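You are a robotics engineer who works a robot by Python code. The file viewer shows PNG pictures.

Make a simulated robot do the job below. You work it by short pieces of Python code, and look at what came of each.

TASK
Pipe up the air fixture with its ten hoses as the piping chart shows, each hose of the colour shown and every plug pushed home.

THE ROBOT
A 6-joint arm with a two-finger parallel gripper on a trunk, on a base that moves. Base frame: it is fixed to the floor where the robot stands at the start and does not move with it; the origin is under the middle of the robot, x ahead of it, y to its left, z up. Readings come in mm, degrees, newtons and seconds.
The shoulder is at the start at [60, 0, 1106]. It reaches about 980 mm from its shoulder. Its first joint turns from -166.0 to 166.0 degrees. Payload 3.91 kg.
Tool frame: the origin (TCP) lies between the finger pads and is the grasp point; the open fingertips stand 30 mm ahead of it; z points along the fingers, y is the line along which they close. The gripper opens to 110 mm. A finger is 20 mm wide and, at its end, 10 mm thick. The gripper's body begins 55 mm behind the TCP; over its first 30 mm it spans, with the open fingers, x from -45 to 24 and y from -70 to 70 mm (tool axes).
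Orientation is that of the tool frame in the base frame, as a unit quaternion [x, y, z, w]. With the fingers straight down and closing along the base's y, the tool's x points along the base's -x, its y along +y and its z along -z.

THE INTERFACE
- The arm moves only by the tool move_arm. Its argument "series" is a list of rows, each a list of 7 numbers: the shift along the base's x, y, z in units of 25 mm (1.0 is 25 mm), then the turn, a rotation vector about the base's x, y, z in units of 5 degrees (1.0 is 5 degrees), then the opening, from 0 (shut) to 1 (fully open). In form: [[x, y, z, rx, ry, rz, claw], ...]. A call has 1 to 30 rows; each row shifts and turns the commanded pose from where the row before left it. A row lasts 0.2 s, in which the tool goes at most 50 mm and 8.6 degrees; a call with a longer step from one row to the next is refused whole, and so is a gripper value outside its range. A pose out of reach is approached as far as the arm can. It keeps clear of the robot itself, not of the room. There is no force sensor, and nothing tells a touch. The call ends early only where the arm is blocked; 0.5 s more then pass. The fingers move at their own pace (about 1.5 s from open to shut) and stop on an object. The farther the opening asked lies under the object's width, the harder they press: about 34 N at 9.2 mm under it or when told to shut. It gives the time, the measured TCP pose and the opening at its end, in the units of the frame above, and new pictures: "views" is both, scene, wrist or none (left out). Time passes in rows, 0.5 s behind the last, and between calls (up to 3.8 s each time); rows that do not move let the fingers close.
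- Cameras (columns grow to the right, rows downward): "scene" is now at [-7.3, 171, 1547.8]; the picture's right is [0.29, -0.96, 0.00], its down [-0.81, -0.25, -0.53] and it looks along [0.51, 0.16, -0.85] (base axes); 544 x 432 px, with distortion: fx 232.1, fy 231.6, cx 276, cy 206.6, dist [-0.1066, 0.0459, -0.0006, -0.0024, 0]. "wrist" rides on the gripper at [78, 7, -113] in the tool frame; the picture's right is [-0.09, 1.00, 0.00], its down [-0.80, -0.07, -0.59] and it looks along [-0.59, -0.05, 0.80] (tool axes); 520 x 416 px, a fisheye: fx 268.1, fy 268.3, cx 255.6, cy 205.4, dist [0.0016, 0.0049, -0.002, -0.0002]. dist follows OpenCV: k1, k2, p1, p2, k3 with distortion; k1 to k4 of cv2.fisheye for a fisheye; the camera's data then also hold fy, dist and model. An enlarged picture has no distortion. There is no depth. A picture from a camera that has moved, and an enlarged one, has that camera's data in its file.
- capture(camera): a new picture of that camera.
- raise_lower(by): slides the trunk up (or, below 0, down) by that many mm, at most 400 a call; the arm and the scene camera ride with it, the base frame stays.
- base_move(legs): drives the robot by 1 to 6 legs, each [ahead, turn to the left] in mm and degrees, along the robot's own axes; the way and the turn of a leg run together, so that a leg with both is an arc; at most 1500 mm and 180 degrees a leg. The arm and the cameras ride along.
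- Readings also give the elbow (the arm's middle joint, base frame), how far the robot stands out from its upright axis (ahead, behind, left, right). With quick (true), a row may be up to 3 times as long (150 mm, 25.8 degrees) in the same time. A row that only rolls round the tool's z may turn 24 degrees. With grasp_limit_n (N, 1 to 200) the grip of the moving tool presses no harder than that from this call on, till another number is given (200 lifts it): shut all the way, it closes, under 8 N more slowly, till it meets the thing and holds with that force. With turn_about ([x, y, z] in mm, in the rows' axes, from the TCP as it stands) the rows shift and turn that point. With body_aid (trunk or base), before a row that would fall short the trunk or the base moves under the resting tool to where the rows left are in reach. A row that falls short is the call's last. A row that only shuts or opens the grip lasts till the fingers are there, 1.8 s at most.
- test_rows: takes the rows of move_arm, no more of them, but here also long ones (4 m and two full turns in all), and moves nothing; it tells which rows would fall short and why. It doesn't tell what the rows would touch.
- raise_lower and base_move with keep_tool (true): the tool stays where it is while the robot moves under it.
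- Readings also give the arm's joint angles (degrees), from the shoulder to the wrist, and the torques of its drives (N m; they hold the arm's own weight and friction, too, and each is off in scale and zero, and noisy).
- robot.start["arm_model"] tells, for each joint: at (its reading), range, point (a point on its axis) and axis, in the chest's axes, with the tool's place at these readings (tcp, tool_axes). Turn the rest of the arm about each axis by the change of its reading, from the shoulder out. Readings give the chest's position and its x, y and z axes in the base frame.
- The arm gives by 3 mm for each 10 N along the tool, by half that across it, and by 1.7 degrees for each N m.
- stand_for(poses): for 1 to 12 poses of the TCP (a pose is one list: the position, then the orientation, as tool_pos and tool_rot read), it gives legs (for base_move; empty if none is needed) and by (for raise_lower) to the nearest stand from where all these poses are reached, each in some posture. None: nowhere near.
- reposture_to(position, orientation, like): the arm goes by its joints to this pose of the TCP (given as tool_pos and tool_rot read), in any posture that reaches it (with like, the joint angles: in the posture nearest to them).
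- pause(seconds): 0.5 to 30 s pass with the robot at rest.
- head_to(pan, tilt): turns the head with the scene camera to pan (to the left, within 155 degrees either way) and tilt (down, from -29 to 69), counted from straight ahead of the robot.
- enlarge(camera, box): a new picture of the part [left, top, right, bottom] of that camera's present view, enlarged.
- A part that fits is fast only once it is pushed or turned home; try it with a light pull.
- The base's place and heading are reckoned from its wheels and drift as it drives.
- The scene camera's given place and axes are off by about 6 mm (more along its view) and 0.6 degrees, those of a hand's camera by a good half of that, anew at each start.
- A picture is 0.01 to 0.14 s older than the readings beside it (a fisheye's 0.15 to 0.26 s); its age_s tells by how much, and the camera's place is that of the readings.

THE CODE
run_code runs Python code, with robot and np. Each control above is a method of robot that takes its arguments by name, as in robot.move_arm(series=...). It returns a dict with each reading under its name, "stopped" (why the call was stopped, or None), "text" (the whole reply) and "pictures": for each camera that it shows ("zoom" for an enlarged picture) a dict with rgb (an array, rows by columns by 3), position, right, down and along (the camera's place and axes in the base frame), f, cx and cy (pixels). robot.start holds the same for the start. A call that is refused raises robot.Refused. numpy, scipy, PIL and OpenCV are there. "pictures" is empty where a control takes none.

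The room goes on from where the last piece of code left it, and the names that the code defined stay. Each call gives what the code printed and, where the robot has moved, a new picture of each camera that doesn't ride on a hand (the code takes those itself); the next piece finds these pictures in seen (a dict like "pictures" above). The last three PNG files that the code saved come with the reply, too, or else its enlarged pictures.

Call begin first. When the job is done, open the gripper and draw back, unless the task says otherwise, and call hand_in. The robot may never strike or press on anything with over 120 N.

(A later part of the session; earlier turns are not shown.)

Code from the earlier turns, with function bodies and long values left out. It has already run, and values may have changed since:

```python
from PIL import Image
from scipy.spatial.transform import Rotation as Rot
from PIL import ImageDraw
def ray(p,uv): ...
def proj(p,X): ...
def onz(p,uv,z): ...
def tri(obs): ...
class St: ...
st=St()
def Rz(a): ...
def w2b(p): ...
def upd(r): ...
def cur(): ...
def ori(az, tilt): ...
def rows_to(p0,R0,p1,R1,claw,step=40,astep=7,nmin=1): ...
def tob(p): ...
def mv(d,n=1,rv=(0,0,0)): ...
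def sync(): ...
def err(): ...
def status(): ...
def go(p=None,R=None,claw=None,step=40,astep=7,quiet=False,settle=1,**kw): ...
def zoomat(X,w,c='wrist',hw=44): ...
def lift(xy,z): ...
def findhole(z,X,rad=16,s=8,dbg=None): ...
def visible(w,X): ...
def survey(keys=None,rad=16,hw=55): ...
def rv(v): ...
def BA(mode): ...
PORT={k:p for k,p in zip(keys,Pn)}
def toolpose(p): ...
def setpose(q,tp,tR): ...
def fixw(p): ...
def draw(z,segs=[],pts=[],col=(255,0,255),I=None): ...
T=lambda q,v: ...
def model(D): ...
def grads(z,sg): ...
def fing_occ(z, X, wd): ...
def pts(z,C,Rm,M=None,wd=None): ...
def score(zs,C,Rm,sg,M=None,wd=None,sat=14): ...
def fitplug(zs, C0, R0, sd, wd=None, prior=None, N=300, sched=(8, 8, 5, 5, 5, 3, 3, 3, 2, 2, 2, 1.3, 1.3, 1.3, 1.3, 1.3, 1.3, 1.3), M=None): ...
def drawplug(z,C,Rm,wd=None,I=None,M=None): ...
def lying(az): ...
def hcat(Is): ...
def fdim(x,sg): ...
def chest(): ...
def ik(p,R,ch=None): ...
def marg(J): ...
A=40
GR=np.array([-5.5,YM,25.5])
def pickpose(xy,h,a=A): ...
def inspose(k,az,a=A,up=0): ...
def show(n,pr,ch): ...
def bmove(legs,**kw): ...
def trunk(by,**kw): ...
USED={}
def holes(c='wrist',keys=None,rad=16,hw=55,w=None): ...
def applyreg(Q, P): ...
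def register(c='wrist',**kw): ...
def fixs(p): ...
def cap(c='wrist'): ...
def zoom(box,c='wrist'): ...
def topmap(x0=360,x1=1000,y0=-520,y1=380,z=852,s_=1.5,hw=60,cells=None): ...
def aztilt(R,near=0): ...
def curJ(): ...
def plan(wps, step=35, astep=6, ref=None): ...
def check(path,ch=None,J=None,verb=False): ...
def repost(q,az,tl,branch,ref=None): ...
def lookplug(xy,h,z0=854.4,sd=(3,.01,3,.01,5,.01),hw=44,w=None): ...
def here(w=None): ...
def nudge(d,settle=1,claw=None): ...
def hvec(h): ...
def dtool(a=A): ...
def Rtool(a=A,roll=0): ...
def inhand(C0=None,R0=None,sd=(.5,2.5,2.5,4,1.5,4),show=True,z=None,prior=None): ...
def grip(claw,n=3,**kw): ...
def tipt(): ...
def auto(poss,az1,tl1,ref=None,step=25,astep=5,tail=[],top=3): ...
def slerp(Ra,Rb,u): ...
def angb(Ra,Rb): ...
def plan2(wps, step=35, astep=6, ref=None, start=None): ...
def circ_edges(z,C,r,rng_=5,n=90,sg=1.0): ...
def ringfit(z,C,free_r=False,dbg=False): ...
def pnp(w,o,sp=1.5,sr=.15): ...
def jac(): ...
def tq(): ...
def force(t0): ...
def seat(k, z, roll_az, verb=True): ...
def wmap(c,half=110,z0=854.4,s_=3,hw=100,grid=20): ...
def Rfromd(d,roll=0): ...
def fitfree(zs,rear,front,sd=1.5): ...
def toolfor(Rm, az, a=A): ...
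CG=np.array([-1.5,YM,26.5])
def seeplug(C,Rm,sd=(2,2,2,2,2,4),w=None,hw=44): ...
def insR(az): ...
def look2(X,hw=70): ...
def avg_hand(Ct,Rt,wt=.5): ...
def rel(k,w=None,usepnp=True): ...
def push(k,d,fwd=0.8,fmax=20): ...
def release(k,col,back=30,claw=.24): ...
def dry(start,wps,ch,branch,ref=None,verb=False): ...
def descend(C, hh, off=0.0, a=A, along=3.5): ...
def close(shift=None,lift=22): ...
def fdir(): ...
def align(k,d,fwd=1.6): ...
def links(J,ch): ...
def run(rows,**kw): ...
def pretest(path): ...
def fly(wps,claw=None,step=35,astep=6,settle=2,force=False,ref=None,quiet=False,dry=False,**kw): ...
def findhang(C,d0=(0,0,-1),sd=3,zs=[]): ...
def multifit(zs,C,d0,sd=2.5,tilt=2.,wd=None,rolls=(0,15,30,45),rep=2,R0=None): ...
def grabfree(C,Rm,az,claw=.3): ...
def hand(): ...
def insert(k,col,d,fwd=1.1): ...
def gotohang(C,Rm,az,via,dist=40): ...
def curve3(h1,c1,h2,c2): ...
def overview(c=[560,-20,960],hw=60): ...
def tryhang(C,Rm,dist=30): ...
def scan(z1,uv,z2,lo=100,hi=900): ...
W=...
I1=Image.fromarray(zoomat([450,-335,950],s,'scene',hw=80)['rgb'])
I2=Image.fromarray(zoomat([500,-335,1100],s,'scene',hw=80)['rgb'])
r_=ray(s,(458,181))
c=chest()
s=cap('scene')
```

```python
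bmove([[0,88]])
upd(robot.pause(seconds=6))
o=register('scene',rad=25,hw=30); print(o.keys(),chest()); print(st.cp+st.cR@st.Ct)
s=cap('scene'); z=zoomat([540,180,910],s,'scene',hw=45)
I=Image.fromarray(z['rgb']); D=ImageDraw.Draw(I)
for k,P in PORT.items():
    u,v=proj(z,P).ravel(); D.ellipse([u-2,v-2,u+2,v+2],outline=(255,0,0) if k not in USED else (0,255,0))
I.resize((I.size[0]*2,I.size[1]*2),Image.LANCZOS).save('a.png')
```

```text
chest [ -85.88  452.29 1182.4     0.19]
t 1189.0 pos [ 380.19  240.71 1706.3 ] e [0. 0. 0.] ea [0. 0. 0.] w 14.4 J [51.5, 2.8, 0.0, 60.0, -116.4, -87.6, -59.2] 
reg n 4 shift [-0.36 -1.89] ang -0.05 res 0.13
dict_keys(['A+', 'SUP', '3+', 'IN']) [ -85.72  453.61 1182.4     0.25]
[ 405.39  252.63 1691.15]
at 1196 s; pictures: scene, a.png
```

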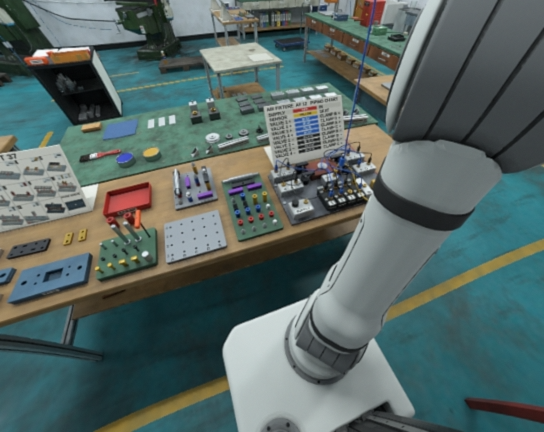

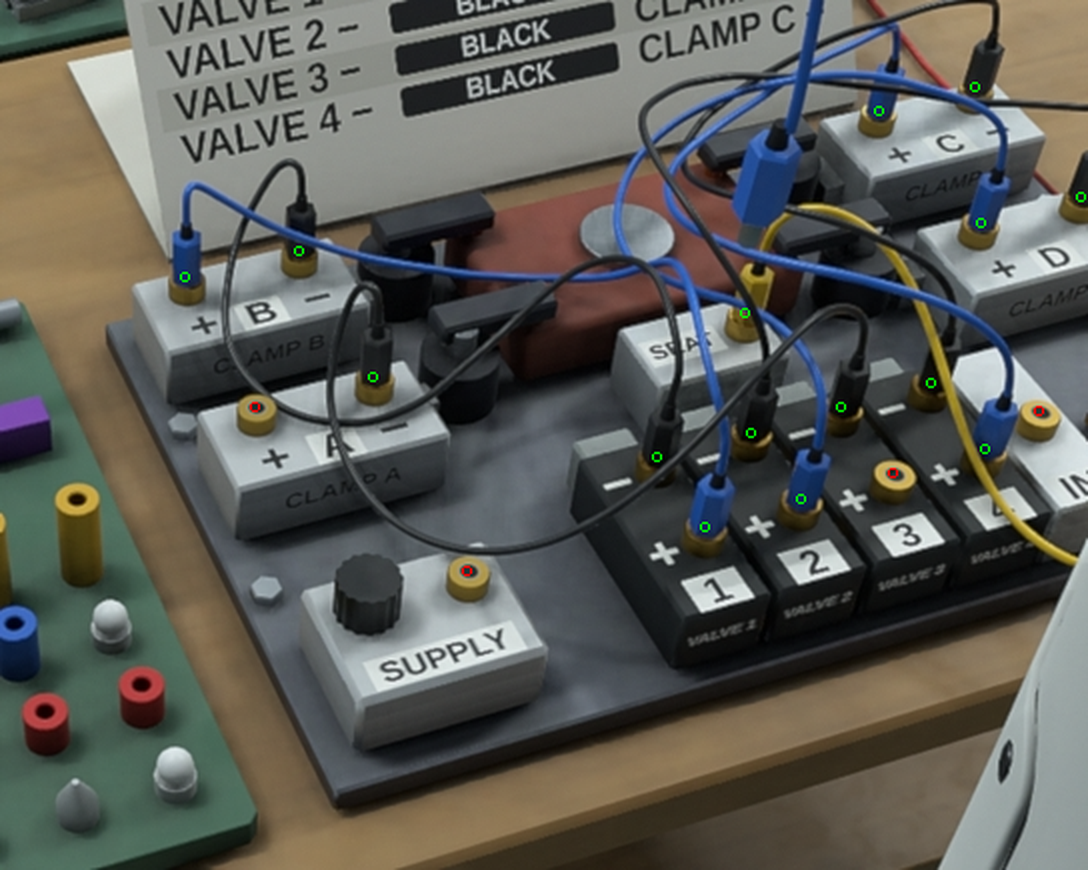

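```python
def Rr(h,t,roll): return ori(h,t)@Rz(roll)
print(np.degrees(Rot.from_matrix(Rr(23.5,68,180).T@st.cR).magnitude()))
W=[([385,230,1620],Rr(25,62,-140)),([355,210,1550],Rr(27,55,-95)),([325,195,1490],Rr(30,47,-48)),([300,180,1420],insR(35))]
for w_ in W: print((w_[1]@st.Rt[:,2]).round(2))
fly(W+[([295,175,1080],insR(38))],ref=st.Ct,dry=2)
```

```text
0.27293324336206337
[1.   0.   0.08]
[ 0.88 -0.28 -0.39]
[ 0.47 -0.29 -0.84]
[-0.  0. -1.]
[ 378.  239. 1697.] [  52.    2.   62. -117.  -88.  -55.]
[ 375.  236. 1687.] [  52.    2.   63. -118.  -88.  -50.]
[ 373.  232. 1677.] [  53.    2.   65. -118.  -88.  -46.]
[ 370.  228. 1667.] [  53.    1.   66. -119.  -88.  -42.]
[ 368.  225. 1657.] [  54.    1.   68. -119.  -89.  -38.]
[ 365.  221. 1647.] [  54.    1.   69. -119.  -89.  -33.]
[ 363.  218. 1637.] [  55.    1.   71. -120.  -90.  -29.]
[ 359.  215. 1629.] [  55.    1.   72. -121.  -90.  -25.]
[ 356.  212. 1620.] [  55.    0.   73. -121.  -90.  -20.]
[ 352.  209. 1612.] [  56.    0.   74. -122.  -90.  -16.]
[ 349.  207. 1603.] [  56.    0.   76. -123.  -90.  -11.]
[ 345.  204. 1595.] [  57.   -0.   77. -123.  -91.   -7.]
[ 342.  201. 1586.] [  57.   -0.   78. -124.  -91.   -2.]
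[ 338.  198. 1577.] [  58.   -0.   79. -125.  -91.    2.]
[ 335.  195. 1568.] [  58.    0.   80. -125.  -92.    6.]
[ 331.  194. 1561.] [  58.   -0.   81. -126.  -92.   11.]
[ 328.  192. 1554.] [  59.   -0.   81. -127.  -92.   16.]
[ 324.  190. 1546.] [  59.   -0.   82. -128.  -92.   21.]
[ 320.  188. 1539.] [  59.   -1.   83. -129.  -92.   26.]
[ 317.  186. 1532.] [  59.   -1.   84. -130.  -92.   31.]
[ 313.  184. 1524.] [  60.   -0.   84. -131.  -92.   36.]
[ 310.  182. 1517.] [  60.   -0.   85. -132.  -93.   41.]
[ 306.  180. 1509.] [  60.   -0.   86. -133.  -93.   45.]
[ 303.  178. 1501.] [  60.   -0.   87. -134.  -93.   50.]
[ 300.  177. 1492.] [  61.   -0.   88. -135.  -92.   55.]
[ 297.  175. 1484.] [  61.   -0.   89. -136.  -92.   59.]
[ 294.  173. 1475.] [  61.   -0.   90. -137.  -92.   64.]
[ 291.  172. 1467.] [  61.   -0.   91. -138.  -92.   69.]
[ 288.  170. 1458.] [  61.    0.   91. -138.  -91.   73.]
[ 285.  168. 1449.] [  61.    0.   92. -139.  -91.   78.]
[ 282.  166. 1441.] [  62.    1.   93. -140.  -91.   83.]
[ 281.  166. 1407.] [  62.    1.   98. -140.  -88.   79.]
[ 281.  165. 1373.] [  62.    1.  103. -140.  -84.   75.]
[ 280.  165. 1339.] [  62.    2.  107. -139.  -80.   72.]
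[ 280.  164. 1305.] [  62.    4.  110. -139.  -76.   68.]
[ 280.  163. 1271.] [  62.    6.  114. -138.  -73.   64.]
[ 279.  163. 1237.] [  62.    8.  117. -137.  -69.   60.]
[ 279.  162. 1203.] [  62.   11.  119. -135.  -66.   56.]
[ 278.  162. 1169.] [  62.   14.  121. -134.  -62.   52.]
[ 278.  161. 1135.] [  62.   18.  123. -132.  -59.   47.]
[ 277.  160. 1101.] [  62.   22.  124. -129.  -56.   42.]
(14, 5, array([  62.,   22.,  124., -129.,  -56.,   42.])) every row is in reach
at 1200 s; pictures: scene
```

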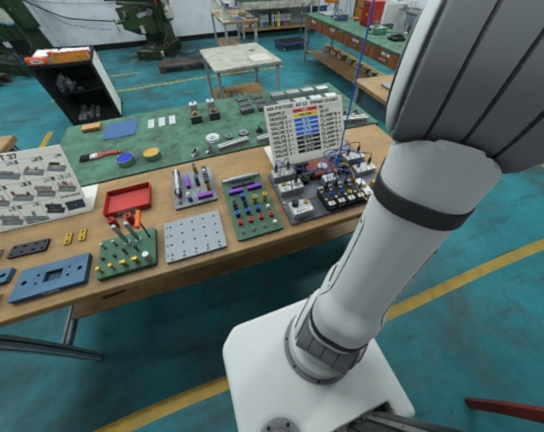

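```python
fly(W,ref=st.Ct,step=22,astep=5,settle=5)
upd(robot.pause(seconds=3))
fly([([298,180,1080],insR(35))],ref=st.Ct,step=22,settle=4)
w=cap(); s=cap('scene')
hcat([Image.fromarray(w['rgb']),Image.fromarray(zoomat([330,220,900],s,'scene',hw=70)['rgb'])]).save('a.png')
```

```text
t 1213.4 pos [ 279.78  166.06 1440.7 ] e [-1.95 -0.27 -0.12] ea [-0.01  0.1   0.15] w 14.4 J [61.8, 0.7, 0.0, 92.8, -140.0, -91.6, 82.5] 
t 1220.5 pos [ 278.82  167.71 1101.9 ] e [-0.91  1.38  1.08] ea [-0.09 -0.03  0.1 ] w 14.4 J [62.0, 20.4, 0.0, 125.8, -127.2, -53.8, 43.1]
at 1221 s; pictures: scene, a.png
```

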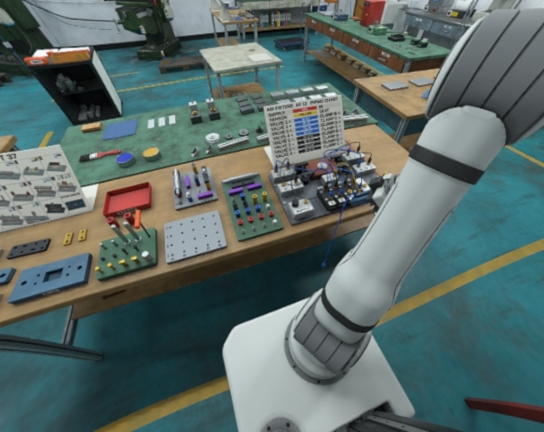

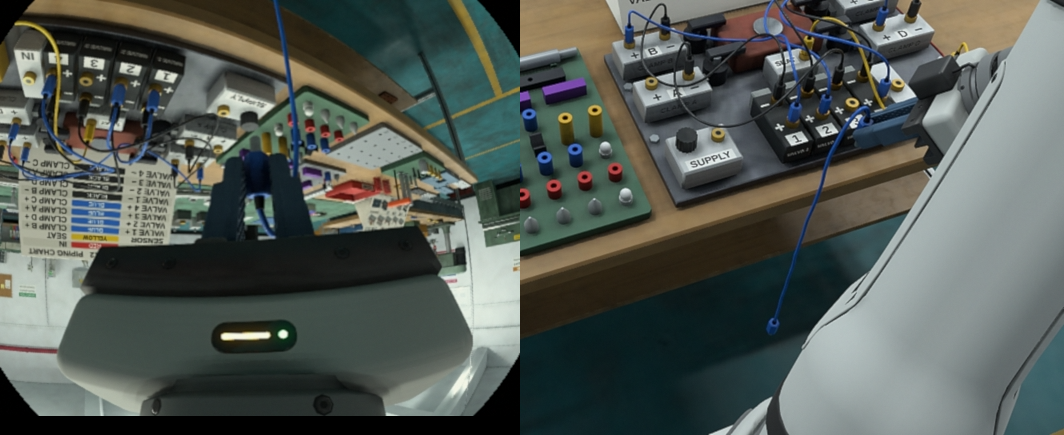

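```python
P=PORT['A+']; Ri=insR(10)
W=[([450,215,1050],insR(30)),([570,285,1000],insR(14)),(P+[0,0,19],Ri)]
fly(W,ref=tipt(),step=22,astep=5,settle=3)
st.off=np.zeros(3)
d,I,z=rel('A+')
s=cap('scene')
hcat([I,Image.fromarray(cap()['rgb']),Image.fromarray(zoomat([500,270,920],s,'scene',hw=45)['rgb'])]).save('a.png')
```

```text
t 1225.9 pos [583.68 291.79 977.  ] e [-1.19  1.42  0.03] ea [0.1  0.15 0.15] w 14.4 J [21.5, 44.4, 0.0, 107.7, -68.8, -21.0, 42.5] 
ring [-1.91  0.74 17.21] n 90 off [ 0.98 -0.1   1.72]
at 1228 s; pictures: scene, a.png
```

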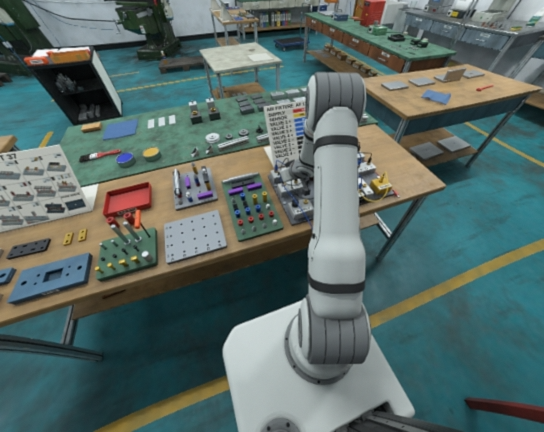

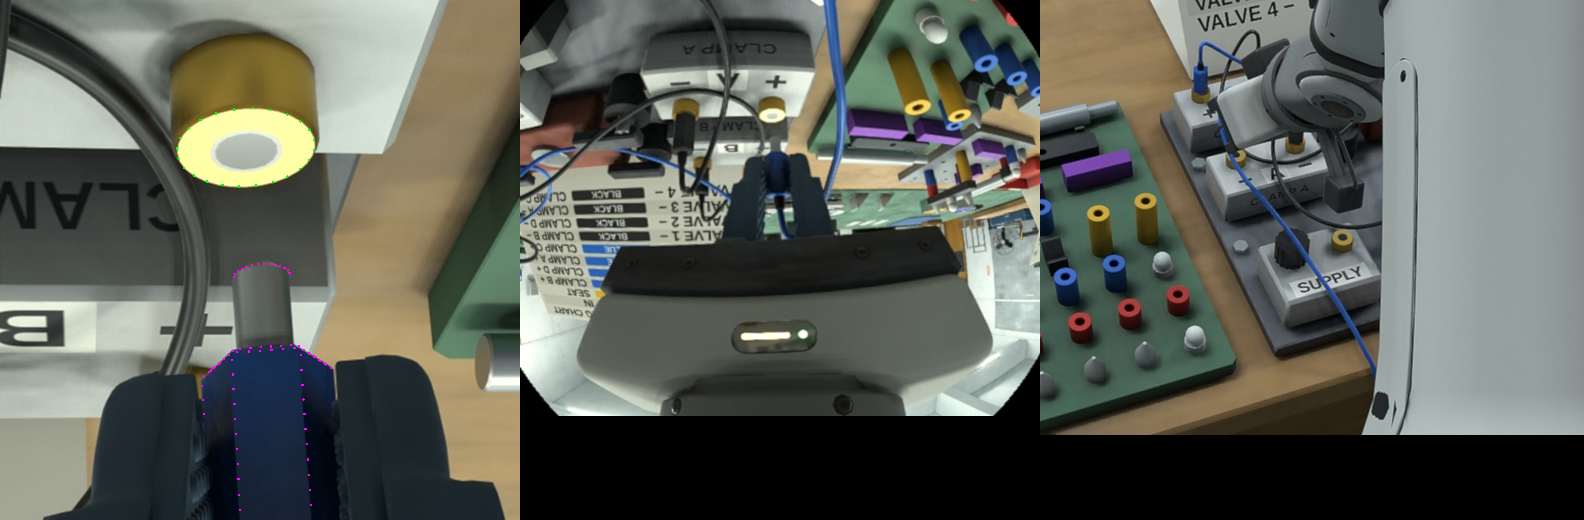

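```python
I=insert('A+','blue',d,fwd=1.2); I.save('a.png')
```

```text
ring [2.09 0.36 6.19] n 88 off [ 1.05 -1.41  1.12]
0 cmd z -2.0 meas [ 1.58  0.61 -1.26] F [ 1.23  0.12 -0.36]
1 cmd z -5.0 meas [ 1.58  1.84 -2.14] F [ 2.6  -0.26  1.4 ]
2 cmd z -8.0 meas [ 2.25  0.74 -6.04] F [ 4.44 -0.08  2.84]
3 cmd z -11.0 meas [ 1.87  1.57 -7.8 ] F [-0.19  0.89  5.5 ]
4 cmd z -14.0 meas [  1.9    1.9  -10.21] F [0.02 1.71 8.49]
5 cmd z -17.0 meas [  1.26   1.59 -10.77] F [ 0.83  1.82 13.94]
6 cmd z -20.0 meas [  2.25   1.94 -14.18] F [ 2.73  0.24 11.19]
7 cmd z -23.0 meas [  1.58   1.75 -14.32] F [ 2.21  1.01 17.22]
8 cmd z -26.0 meas [  2.32   2.03 -14.02] F [ 2.33  1.63 21.06]
in-hole forward offset 2.17 depth -14.2
at 1245 s; pictures: scene, a.png
```

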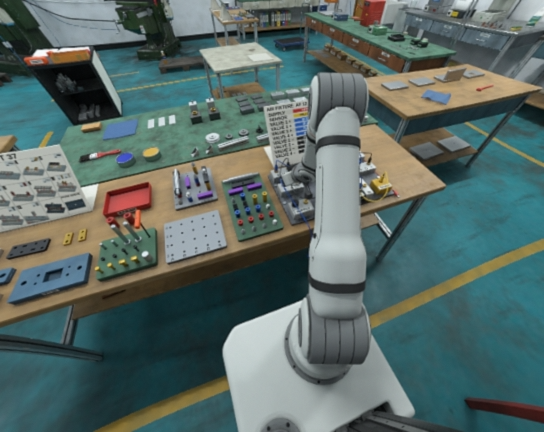

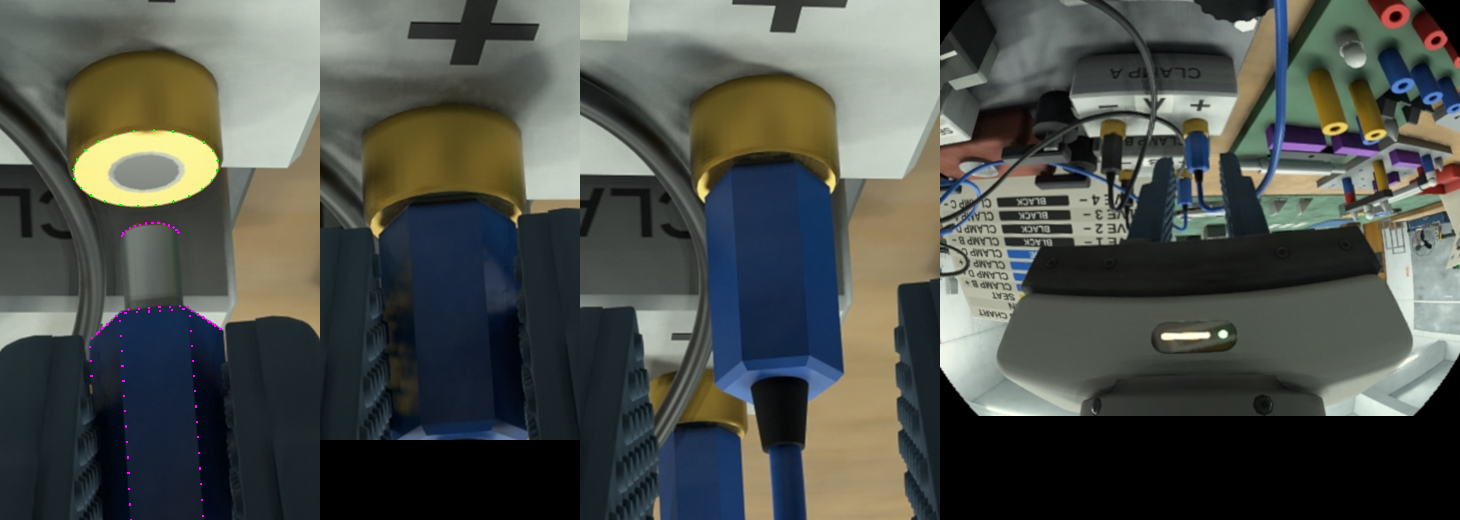

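```python
applyreg([P+st.off],[P])
go(st.cp-fdir()*45+[0,0,30],settle=1)
fly([([440,250,1050],15,40),([330,215,1060],20,40)],ref=CG)
w=cap(); s=cap('scene'); zs=zoomat([360,240,700],s,'scene',hw=30)
I0=Image.fromarray(zoomat([450,260,850],s,'scene',hw=60)['rgb'])
c=chest(); bmove([[-127-c[0],0]])
trunk(-378,keep_tool=True)
s=cap('scene'); zs2=zoomat([360,240,700],s,'scene',hw=30)
hcat([I0,Image.fromarray(zs['rgb']),Image.fromarray(zs2['rgb'])]).save('a.png')
```

```text
reg n 1 shift [ 1.05 -1.41] ang 0.0 res 0.0
t 1245.6 pos [526.78 279.65 996.4 ] e [ 2.15 -0.7  -1.03] ea [-0.16  0.05  0.17] w 26.7 J [25.3, 38.2, 0.0, 117.3, -65.8, -24.0, 35.3] 
t 1248.0 pos [ 313.6   209.84 1082.1 ] e [0.38 1.9  2.76] ea [0.3  0.16 0.04] w 26.7 J [53.6, 18.1, 0.0, 134.7, -107.1, -40.1, 43.3] 
chest [-127.11  454.79 1182.1     0.28]
t 1249.7 pos [ 272.6   208.01 1081.4 ] e [0. 0. 0.] ea [0. 0. 0.] w 26.7 J [53.6, 18.1, 0.0, 134.6, -107.3, -40.1, 43.5] 
chest [-128.22  454.42  807.1     0.28]
t 1256.3 pos [ 273.79  208.77 1081.8 ] e [0. 0. 0.] ea [0. 0. 0.] w 26.7 J [53.6, -6.4, 0.0, 97.3, -141.2, -78.9, 102.6]
at 1256 s; pictures: scene, a.png
```

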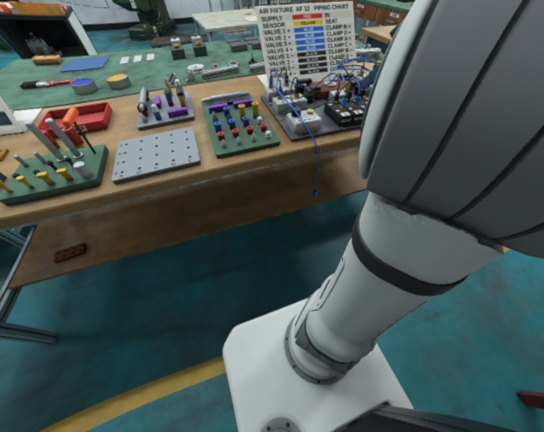

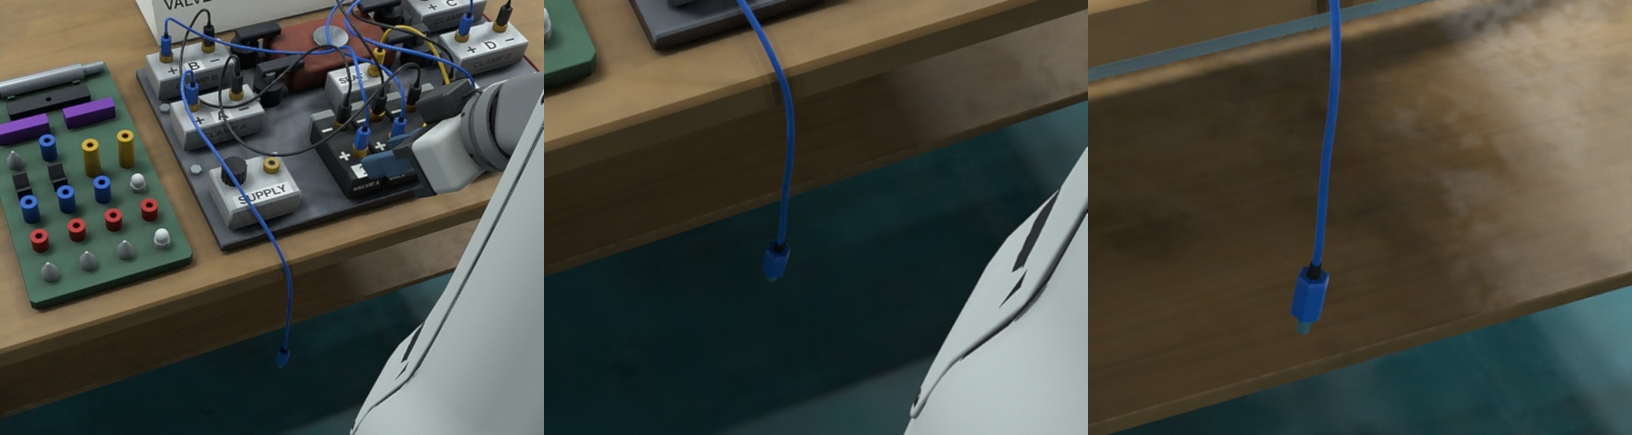

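```python
X,e=tri([(zs,(776-544,261)),(zs2,(1310-1088,295))]); print(X,e)
o=register(rad=12); print(o.keys())
Rm=Rfromd(np.array([0,0,-1.]),0)
Rg=toolfor(Rm,15,A)
fly([([265,215,850],Rg),(X+Rg@dtool(130)*45,Rg)],ref=CG,claw=.4,settle=4)
w=cap(); z=zoomat(X,w)
C,Rm=multifit([z],X,np.array([0,0,-1.]),sd=3,tilt=3,wd=st.r['width'])
hcat([Image.fromarray(w['rgb']),drawplug(z,C,Rm)]).save('a.png'); tryhang(C,Rm)
```

```text
[354.9  263.84 663.87] [np.float64(0.2), np.float64(0.2)]
reg n 3 shift [2.56 2.29] ang 0.02 res 0.28
dict_keys(['3+', 'IN', 'SUP'])
t 1259.7 pos [290.68 249.33 683.  ] e [-3.42  2.72 -0.21] ea [-0.06 -0.01 -0.15] w 44.4 J [45.8, 19.0, 0.0, 140.0, -87.8, -34.1, 33.9] 
[0.53, 0.53, 0.53, 0.53, 0.53, 0.53, 0.53, 0.41]
plug [358.82 261.78 661.91] d [ 0.01  0.02 -1.  ] vertex az 17.1 s 0.53
-43 [  14.   17.  145. -135.   25.  162.] 2
-13 [  32.   17.  146.  148.   25. -164.] 1
17 [  44.   22.  136.   90.   35. -144.] 11
47 [  47.   30.  121.   57.   51. -140.] 26
at 1260 s; pictures: scene, a.png
```

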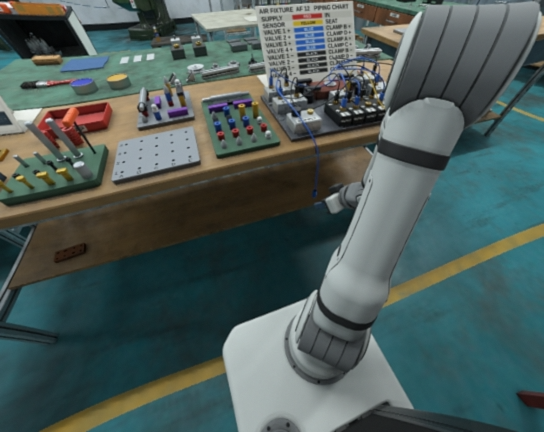

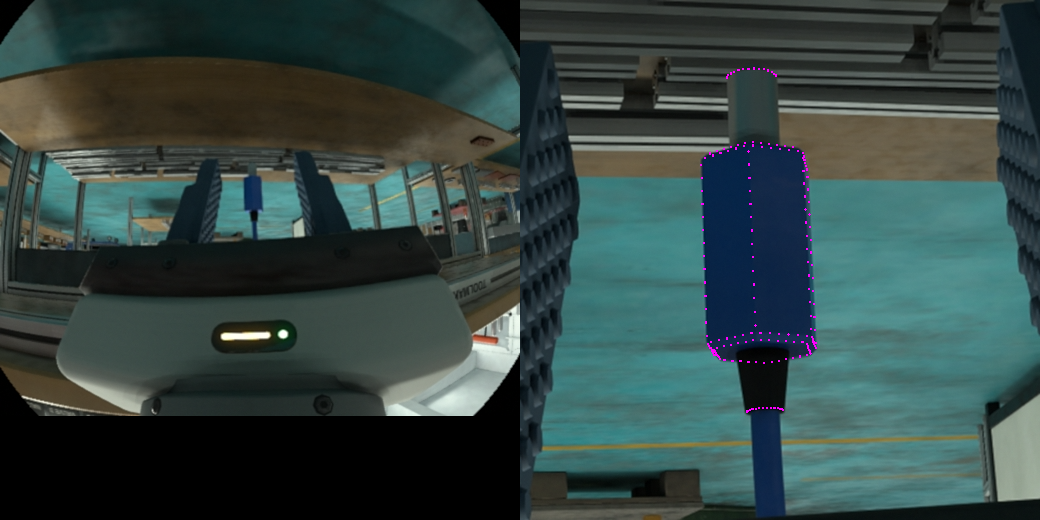

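```python
I=grabfree(C,Rm,17.1); I.save('a.png')
```

```text
plug [356.03 261.05 661.81] d [ 0.02  0.03 -1.  ] s 0.52 | tool [-22.3   -1.9   42.43] a 38.9 side 0.4
plug [358.17 261.88 661.92] d [ 0.    0.02 -1.  ] s 0.52 | tool [-2.49  1.31 26.48] a 40.0 side 0.4
[0.59 0.6  0.67]
[0.42, 0.42, 0.34, 0.34]
plug [356.96 260.19 662.49] d [ 0.03  0.01 -1.  ] vertex az 17.6 s 0.42
in hand [-1.5   0.99 26.14] along/below 3.1 -2.7 a 38.9 side -0.5 w 12.7
at 1263 s; pictures: scene, a.png
```

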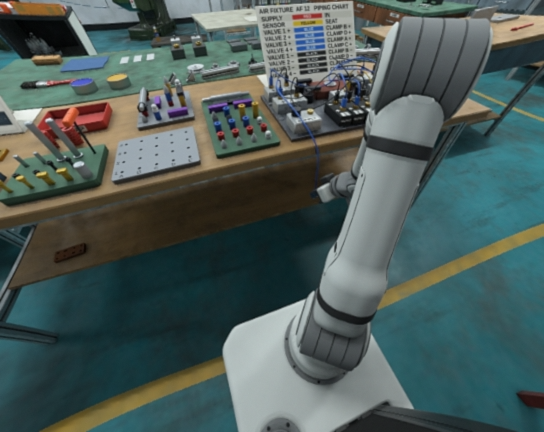

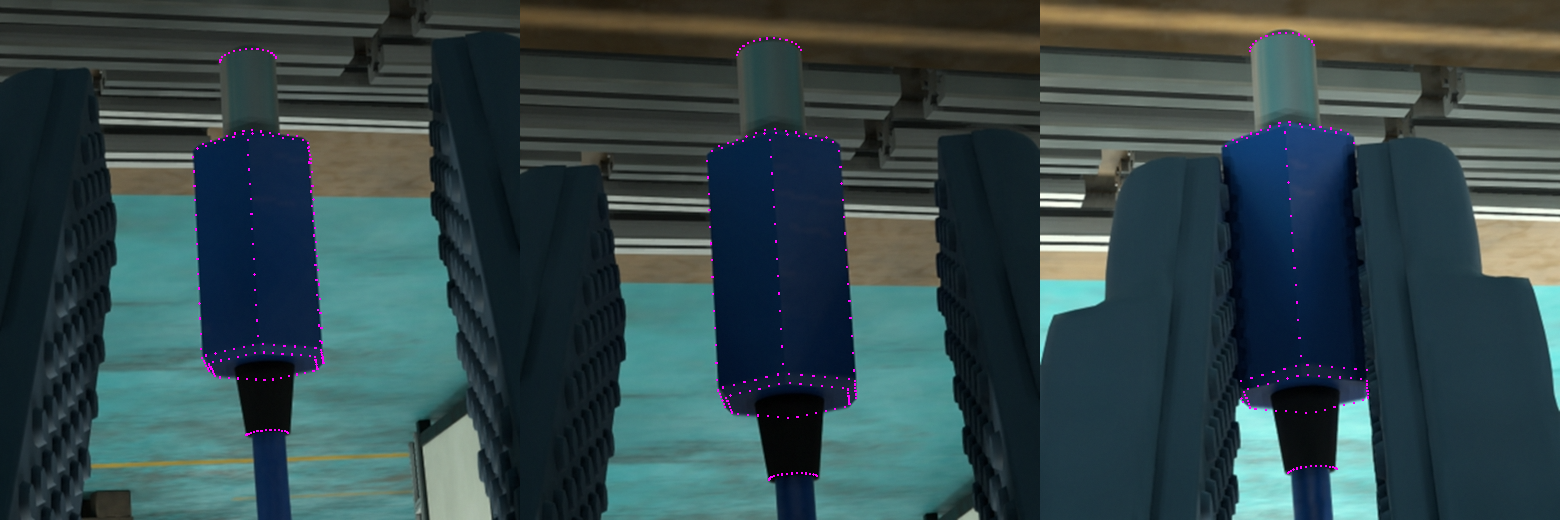

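```python
P=PORT['3+']
W=[([322,235,700],insR(17)),([312,190,860],insR(15)),([330,130,1040],insR(10)),([390,20,1060],insR(3)),([420,35,990],insR(0))]
fly(W,ref=st.Ct,step=25,settle=3)
w=cap(); 
hcat([Image.fromarray(w['rgb']),Image.fromarray(zoomat(P+[0,0,25],w,hw=90)['rgb']),Image.fromarray(zoomat([500,180,930],cap('scene'),'scene',hw=55)['rgb'])]).save('a.png')
```

```text
t 1269.8 pos [ 403.34   35.55 1008.1 ] e [ 0.91  1.72 -1.3 ] ea [-0.08  0.02  0.21] w 12.7 J [50.9, 19.7, 0.0, 76.4, -146.2, -61.8, 119.0]
at 1270 s; pictures: scene, a.png
```

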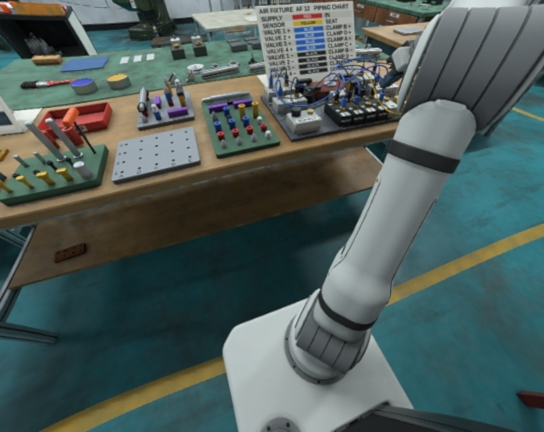

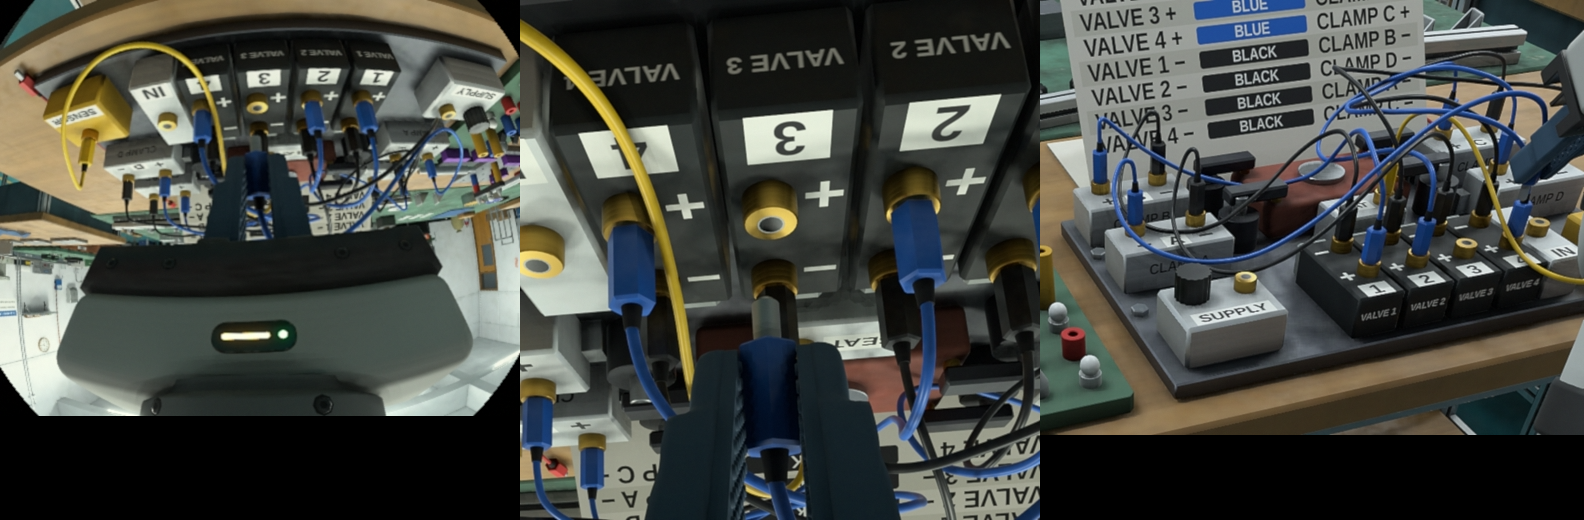

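```python
Ri=insR(0)
fly([([448,40,940],Ri),(P+[-2,0,17],Ri)],ref=tipt(),step=15,settle=3)
st.off=np.zeros(3)
d,I,z=rel('3+')
hcat([I,Image.fromarray(cap()['rgb'])]).save('a.png')
```

```text
t 1271.5 pos [444.86  40.53 973.9 ] e [0.33 1.82 0.36] ea [-0.08  0.02  0.21] w 12.7 J [47.4, 23.5, 0.0, 76.0, -146.4, -57.0, 120.2] 
ring [-0.4   2.34 17.29] n 90 off [-1.85  0.09  0.8 ]
at 1272 s; pictures: scene, a.png
```

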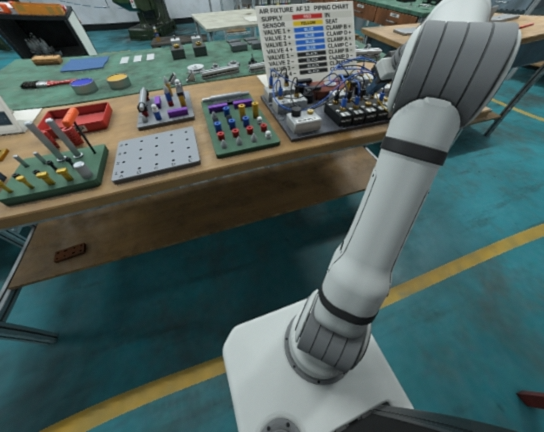

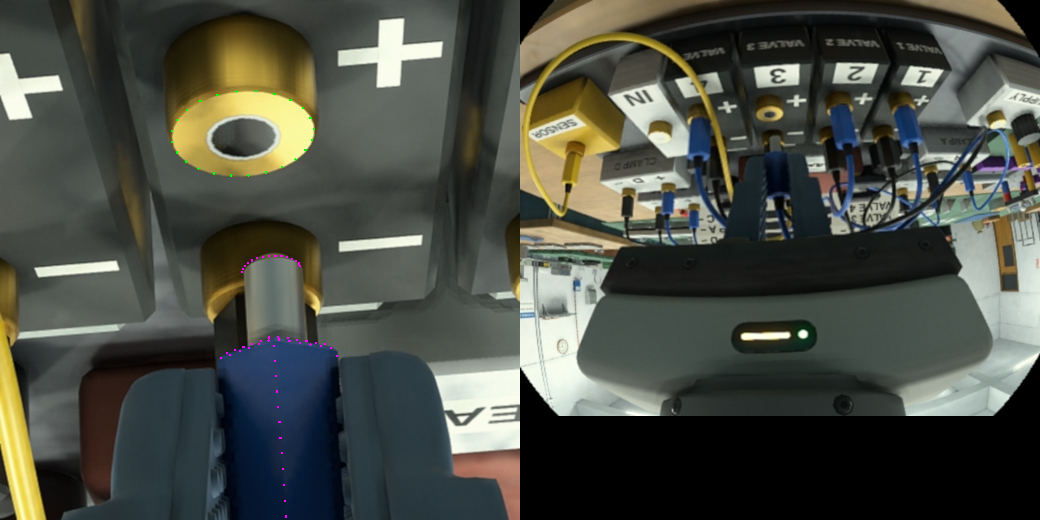

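```python
I=insert('3+','blue',d,fwd=.6); I.save('a.png')
```

```text
ring [-0.69 -0.46  4.51] n 80 off [-2.13 -0.99  1.42]
0 cmd z -2.7 meas [ 0.54 -0.4  -1.54] F [-0.58  1.71  0.22]
1 cmd z -5.7 meas [-0.54 -0.6  -3.84] F [-0.01  3.15  2.79]
2 cmd z -8.7 meas [-0.45 -0.24 -7.25] F [-1.66  3.63  2.95]
3 cmd z -11.7 meas [ 0.39 -0.04 -8.34] F [0.94 0.14 4.42]
4 cmd z -14.7 meas [-0.14  0.38 -8.2 ] F [2.67 0.45 7.87]
5 cmd z -17.7 meas [-0.09  0.24 -9.95] F [ 2.24  0.3  12.79]
6 cmd z -20.7 meas [  0.82  -0.01 -14.  ] F [-0.24  2.04 10.52]
7 cmd z -23.7 meas [  0.46   0.71 -13.62] F [ 1.4   0.53 16.24]
8 cmd z -26.7 meas [  0.83   0.71 -14.24] F [ 0.87 -1.15 21.88]
in-hole forward offset 0.26 depth -13.9
at 1281 s; pictures: scene, a.png
```

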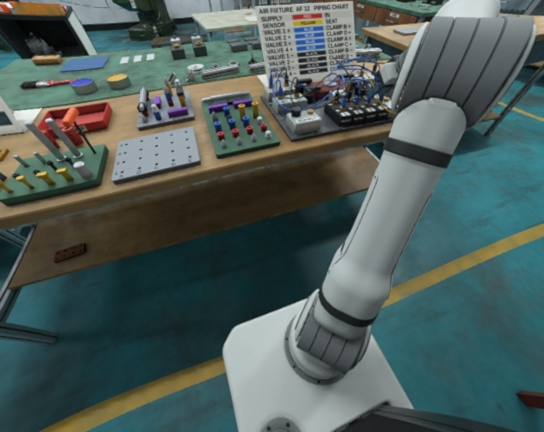

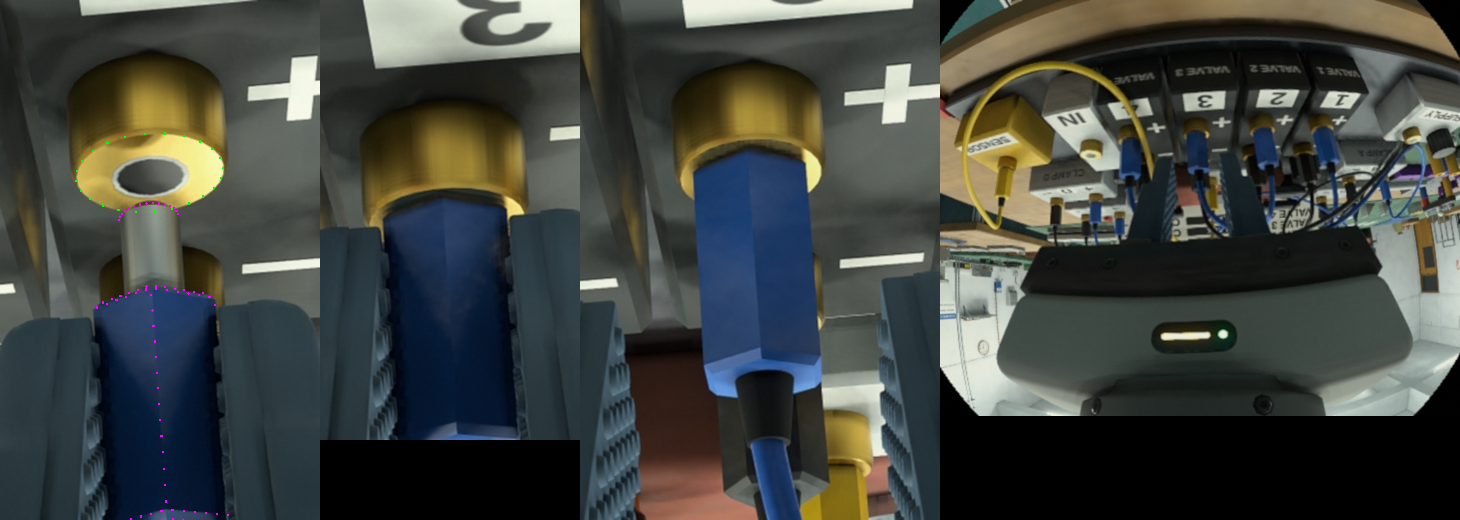

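```python
applyreg([P+st.off],[P])
go(st.cp-fdir()*60+[0,0,20],settle=1)
fly([([330,120,1050],10,40),([340,230,1100],15,40)],ref=GR)
w=cap(); I2=Image.fromarray(zoomat([520,150,930],w,hw=110)['rgb'])
trunk(311)
c=chest(); print(c)
bmove([[20-c[0],0],[0,90-c[3]],[40-c[1]-25,0],[0,-90],[40,0]])
upd(robot.head_to(pan=-10,tilt=48))
o=register('scene',rad=25,hw=30); print(o.keys(),chest())
s=cap('scene'); z=zoomat([700,-120,900],s,'scene',hw=62)
hcat([I2,Image.fromarray(z['rgb'])]).save('a.png')
```

```text
reg n 1 shift [-2.13 -0.99] ang 0.0 res 0.0
t 1281.7 pos [367.19  39.55 986.4 ] e [-2.87  1.22 -0.17] ea [-0.13  0.17  0.06] w 26.8 J [53.8, 15.9, 0.0, 85.2, -144.0, -59.4, 113.2] 
t 1283.8 pos [ 318.84  224.86 1116.8 ] e [-1.49  1.06  0.8 ] ea [-0.5  -0.02  0.05] w 26.8 J [45.5, -5.1, 0.0, 90.7, -144.9, -74.6, 116.1] 
chest [-128.02  453.25 1114.      0.26]
t 1288.8 pos [ 319.92  224.21 1426.6 ] e [0. 0. 0.] ea [0. 0. 0.] w 26.8 J [45.5, -4.9, 0.0, 90.0, -145.0, -75.1, 116.4] 
[-128.02  453.25 1114.      0.26]
chest [  55.84   21.42 1112.7     0.15]
t 1302.5 pos [ 502.05 -208.47 1426.5 ] e [0. 0. 0.] ea [0. 0. 0.] w 26.8 J [45.6, -4.8, 0.0, 89.8, -144.9, -75.3, 116.7] 
reg n 2 shift [-7.6  -2.35] ang 0.0 res 1.56
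dict_keys(['IN', 'SUP']) [  63.34   23.79 1112.7     0.15]
at 1304 s; pictures: scene, a.png
```

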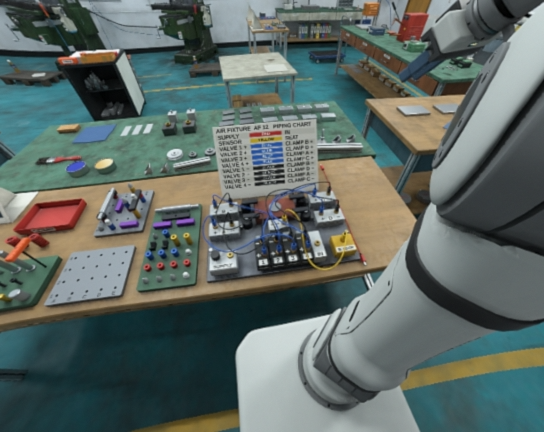

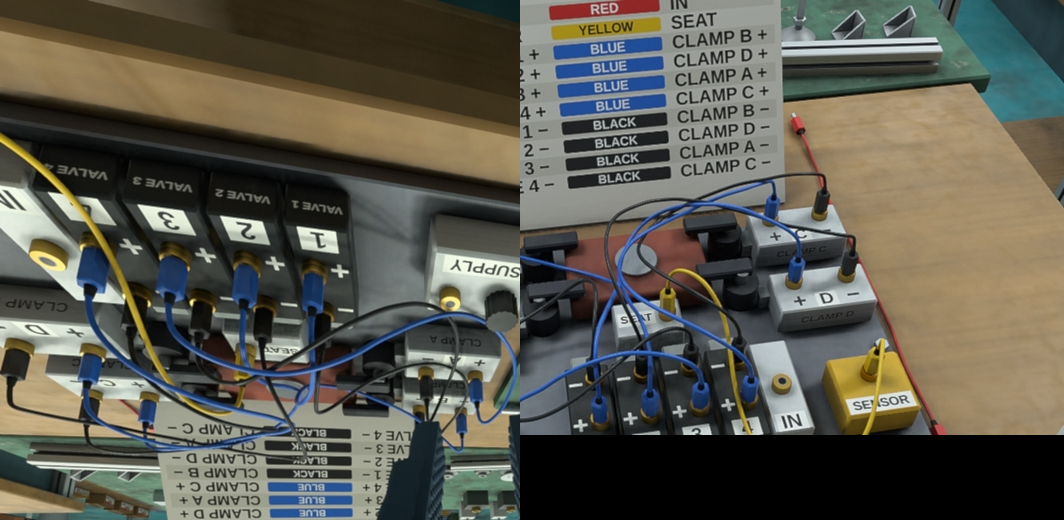

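```python
def reg2(c='wrist',**kw):
    o,w=holes(c,**kw); Q=list(o.values()); Pm=[PORT[k] for k in o]
    if len(o)==2: Q.append((Q[0]+Q[1])/2); Pm.append((Pm[0]+Pm[1])/2)
    applyreg(Q,Pm); return o
o=reg2('scene',rad=12,hw=30); print(o.keys(),chest())
W=[([600,-260,1380],Rr(15,42,-60)),([680,-280,1300],Rr(15,45,-120)),([760,-280,1200],Rr(15,48,-180)),([880,-260,1060],Rr(15,50,-180))]
fly(W,ref=GR,claw=.3,settle=3)
w1=cap(); Image.fromarray(w1['rgb']).resize((1040,832),Image.LANCZOS).save('a.png')
```

```text
reg n 3 shift [-0.04  0.05] ang -0.58 res 0.03
dict_keys(['IN', 'SUP']) [  64.17   19.59 1112.7     0.73]
t 1312.5 pos [ 864.23 -263.4  1082.5 ] e [-0.09 -0.13  1.9 ] ea [-0.15  0.13 -0.3 ] w 32.7 J [29.6, 48.6, 0.0, 68.6, -121.2, -38.1, -84.0]
at 1312 s; pictures: scene, a.png
```

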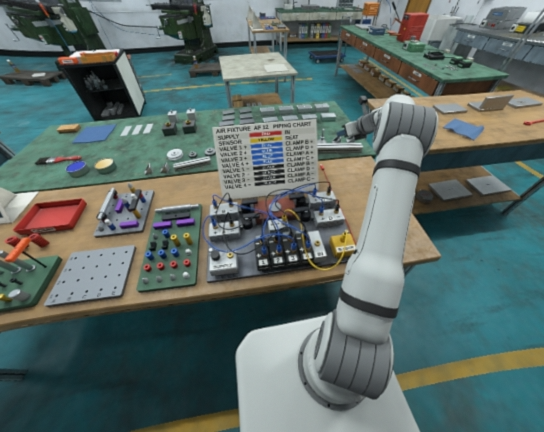

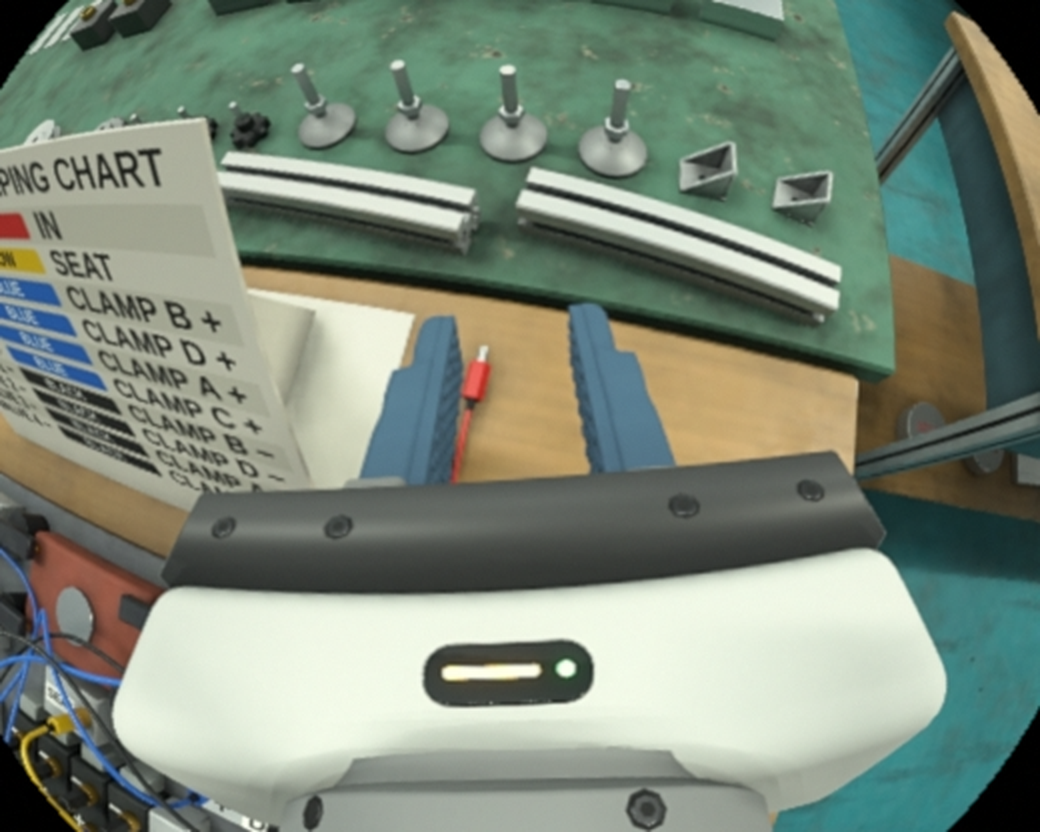

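```python
print('foot corner',onz(w1,(414/2,315/2),849),'plug',onz(w1,(477/2,380/2),854.4))
fly([([760,-280,1040],Rr(15,50,-180))],ref=GR,settle=3)
w2=cap(); Image.fromarray(w2['rgb']).resize((1040,832),Image.LANCZOS).save('a.png')
```

```text
foot corner [ 969.61 -150.14  849.  ] plug [ 926.47 -209.84  854.4 ]
t 1313.9 pos [ 746.41 -280.38 1062.1 ] e [2.1 2.9 1.5] ea [-0.09 -0.02 -0.14] w 32.7 J [36.7, 37.8, 0.0, 92.9, -106.2, -38.1, -108.0]
at 1314 s; pictures: scene, a.png
```

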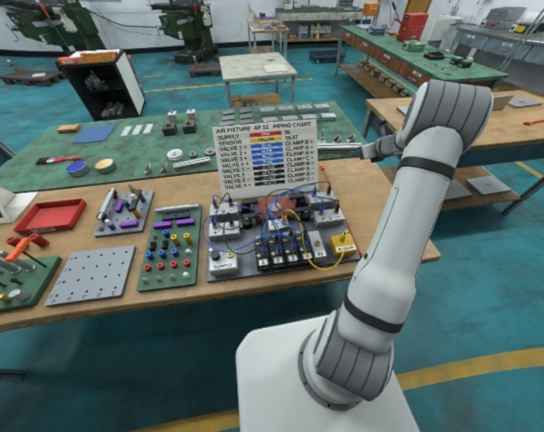

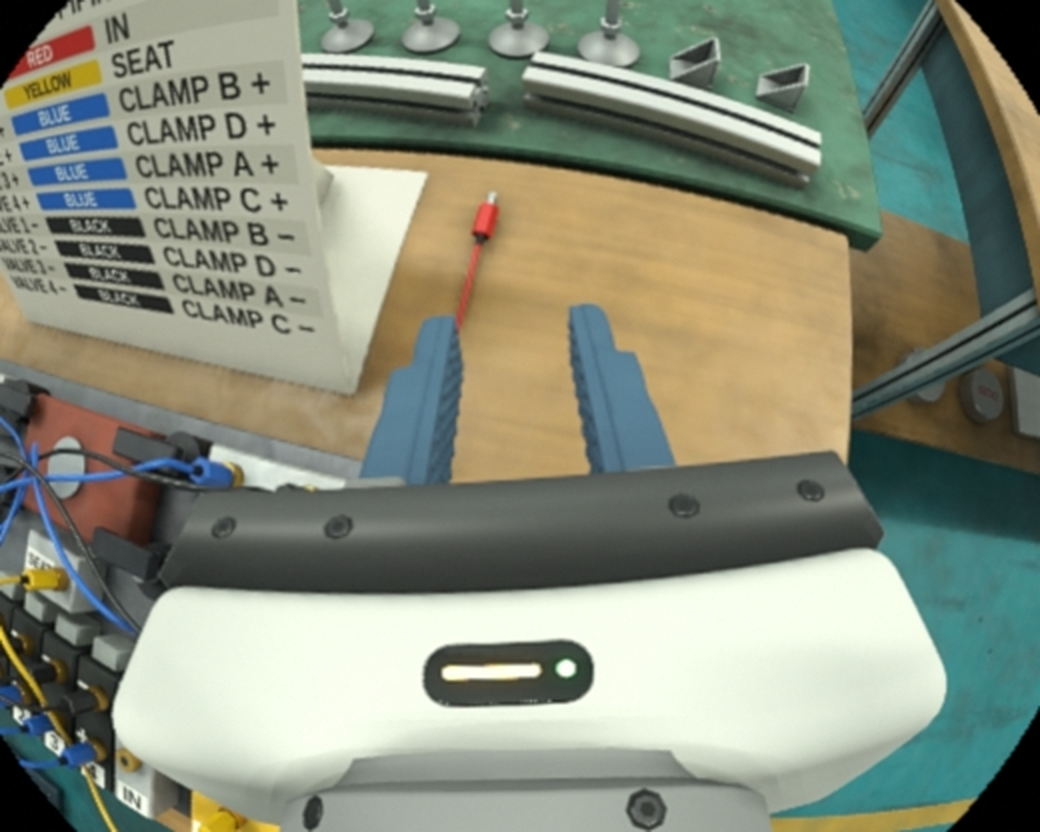

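```python
print('foot far',onz(w2,(428/2,172/2),849),'near corner',onz(w2,(356/2,391/2),849),'plug',onz(w2,(486/2,219/2),854.4))
B0=onz(w2,(352/2,391/2),849)
# top corner: ray of w1 crossing y = B0.y
r_=ray(w1,(207/2,118/2)); Tp=w1['position']+r_*(B0[1]-w1['position'][1])/r_[1]; print('top',Tp)
print(tri([(w1,(160/2,290/2+0)),(w2,(265/2,128/2))]))
s=cap('scene'); print('top by scene', proj(s,Tp))
z=zoomat(Tp,s,'scene',hw=40); I=Image.fromarray(z['rgb']); D=ImageDraw.Draw(I)
for t in np.linspace(0,1,12):
    u,v=proj(z,B0+(Tp-B0)*t).ravel(); D.ellipse([u-2,v-2,u+2,v+2],outline=(255,0,0))
I.save('a.png')
Cr=np.array([926.5,-210,854.4])
pts=np.array([[x,y,zz] for x in np.linspace(-45,24,8) for y in np.linspace(-70,70,15) for zz in np.linspace(-55,-130,10)])
edge=np.array([B0+(Tp-B0)*t+[0,dy,0] for t in np.linspace(0,1,100) for dy in (0,5,10,20)])
for h in (0,10,15,20,25,30):
    R=ori(180+h,-50); X=Cr-R@np.array([-4,.8,29])+pts@R.T
    print(h,np.min(np.linalg.norm(X[:,None]-edge[None],axis=2)).round(1),X[:,1].max().round(), ik(Cr-R@GR,R)[1].round())
```

```text
foot far [ 971.79 -150.07  849.  ] near corner [ 781.51 -146.89  849.  ] plug [ 928.18 -209.57  854.4 ]
top [ 934.92 -143.89 1104.72]
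(array([ 898.26,  -84.57, 1005.32]), [np.float64(21.0), np.float64(21.0)])
top by scene [314.18 120.17]
0 0.5 -139.0 [  21.   66.   69.  -79.  -16. -115.]
10 8.9 -148.0 [  23.   68.   65.  -95.  -24. -107.]
15 15.5 -154.0 [  24.   69.   62. -101.  -29. -104.]
20 21.8 -159.0 [  25.   71.   58. -106.  -34. -103.]
25 27.6 -165.0 [  26.   72.   54. -111.  -39. -102.]
30 33.0 -172.0 [  27.   75.   49. -115.  -44. -100.]
at 1314 s; pictures: a.png
```

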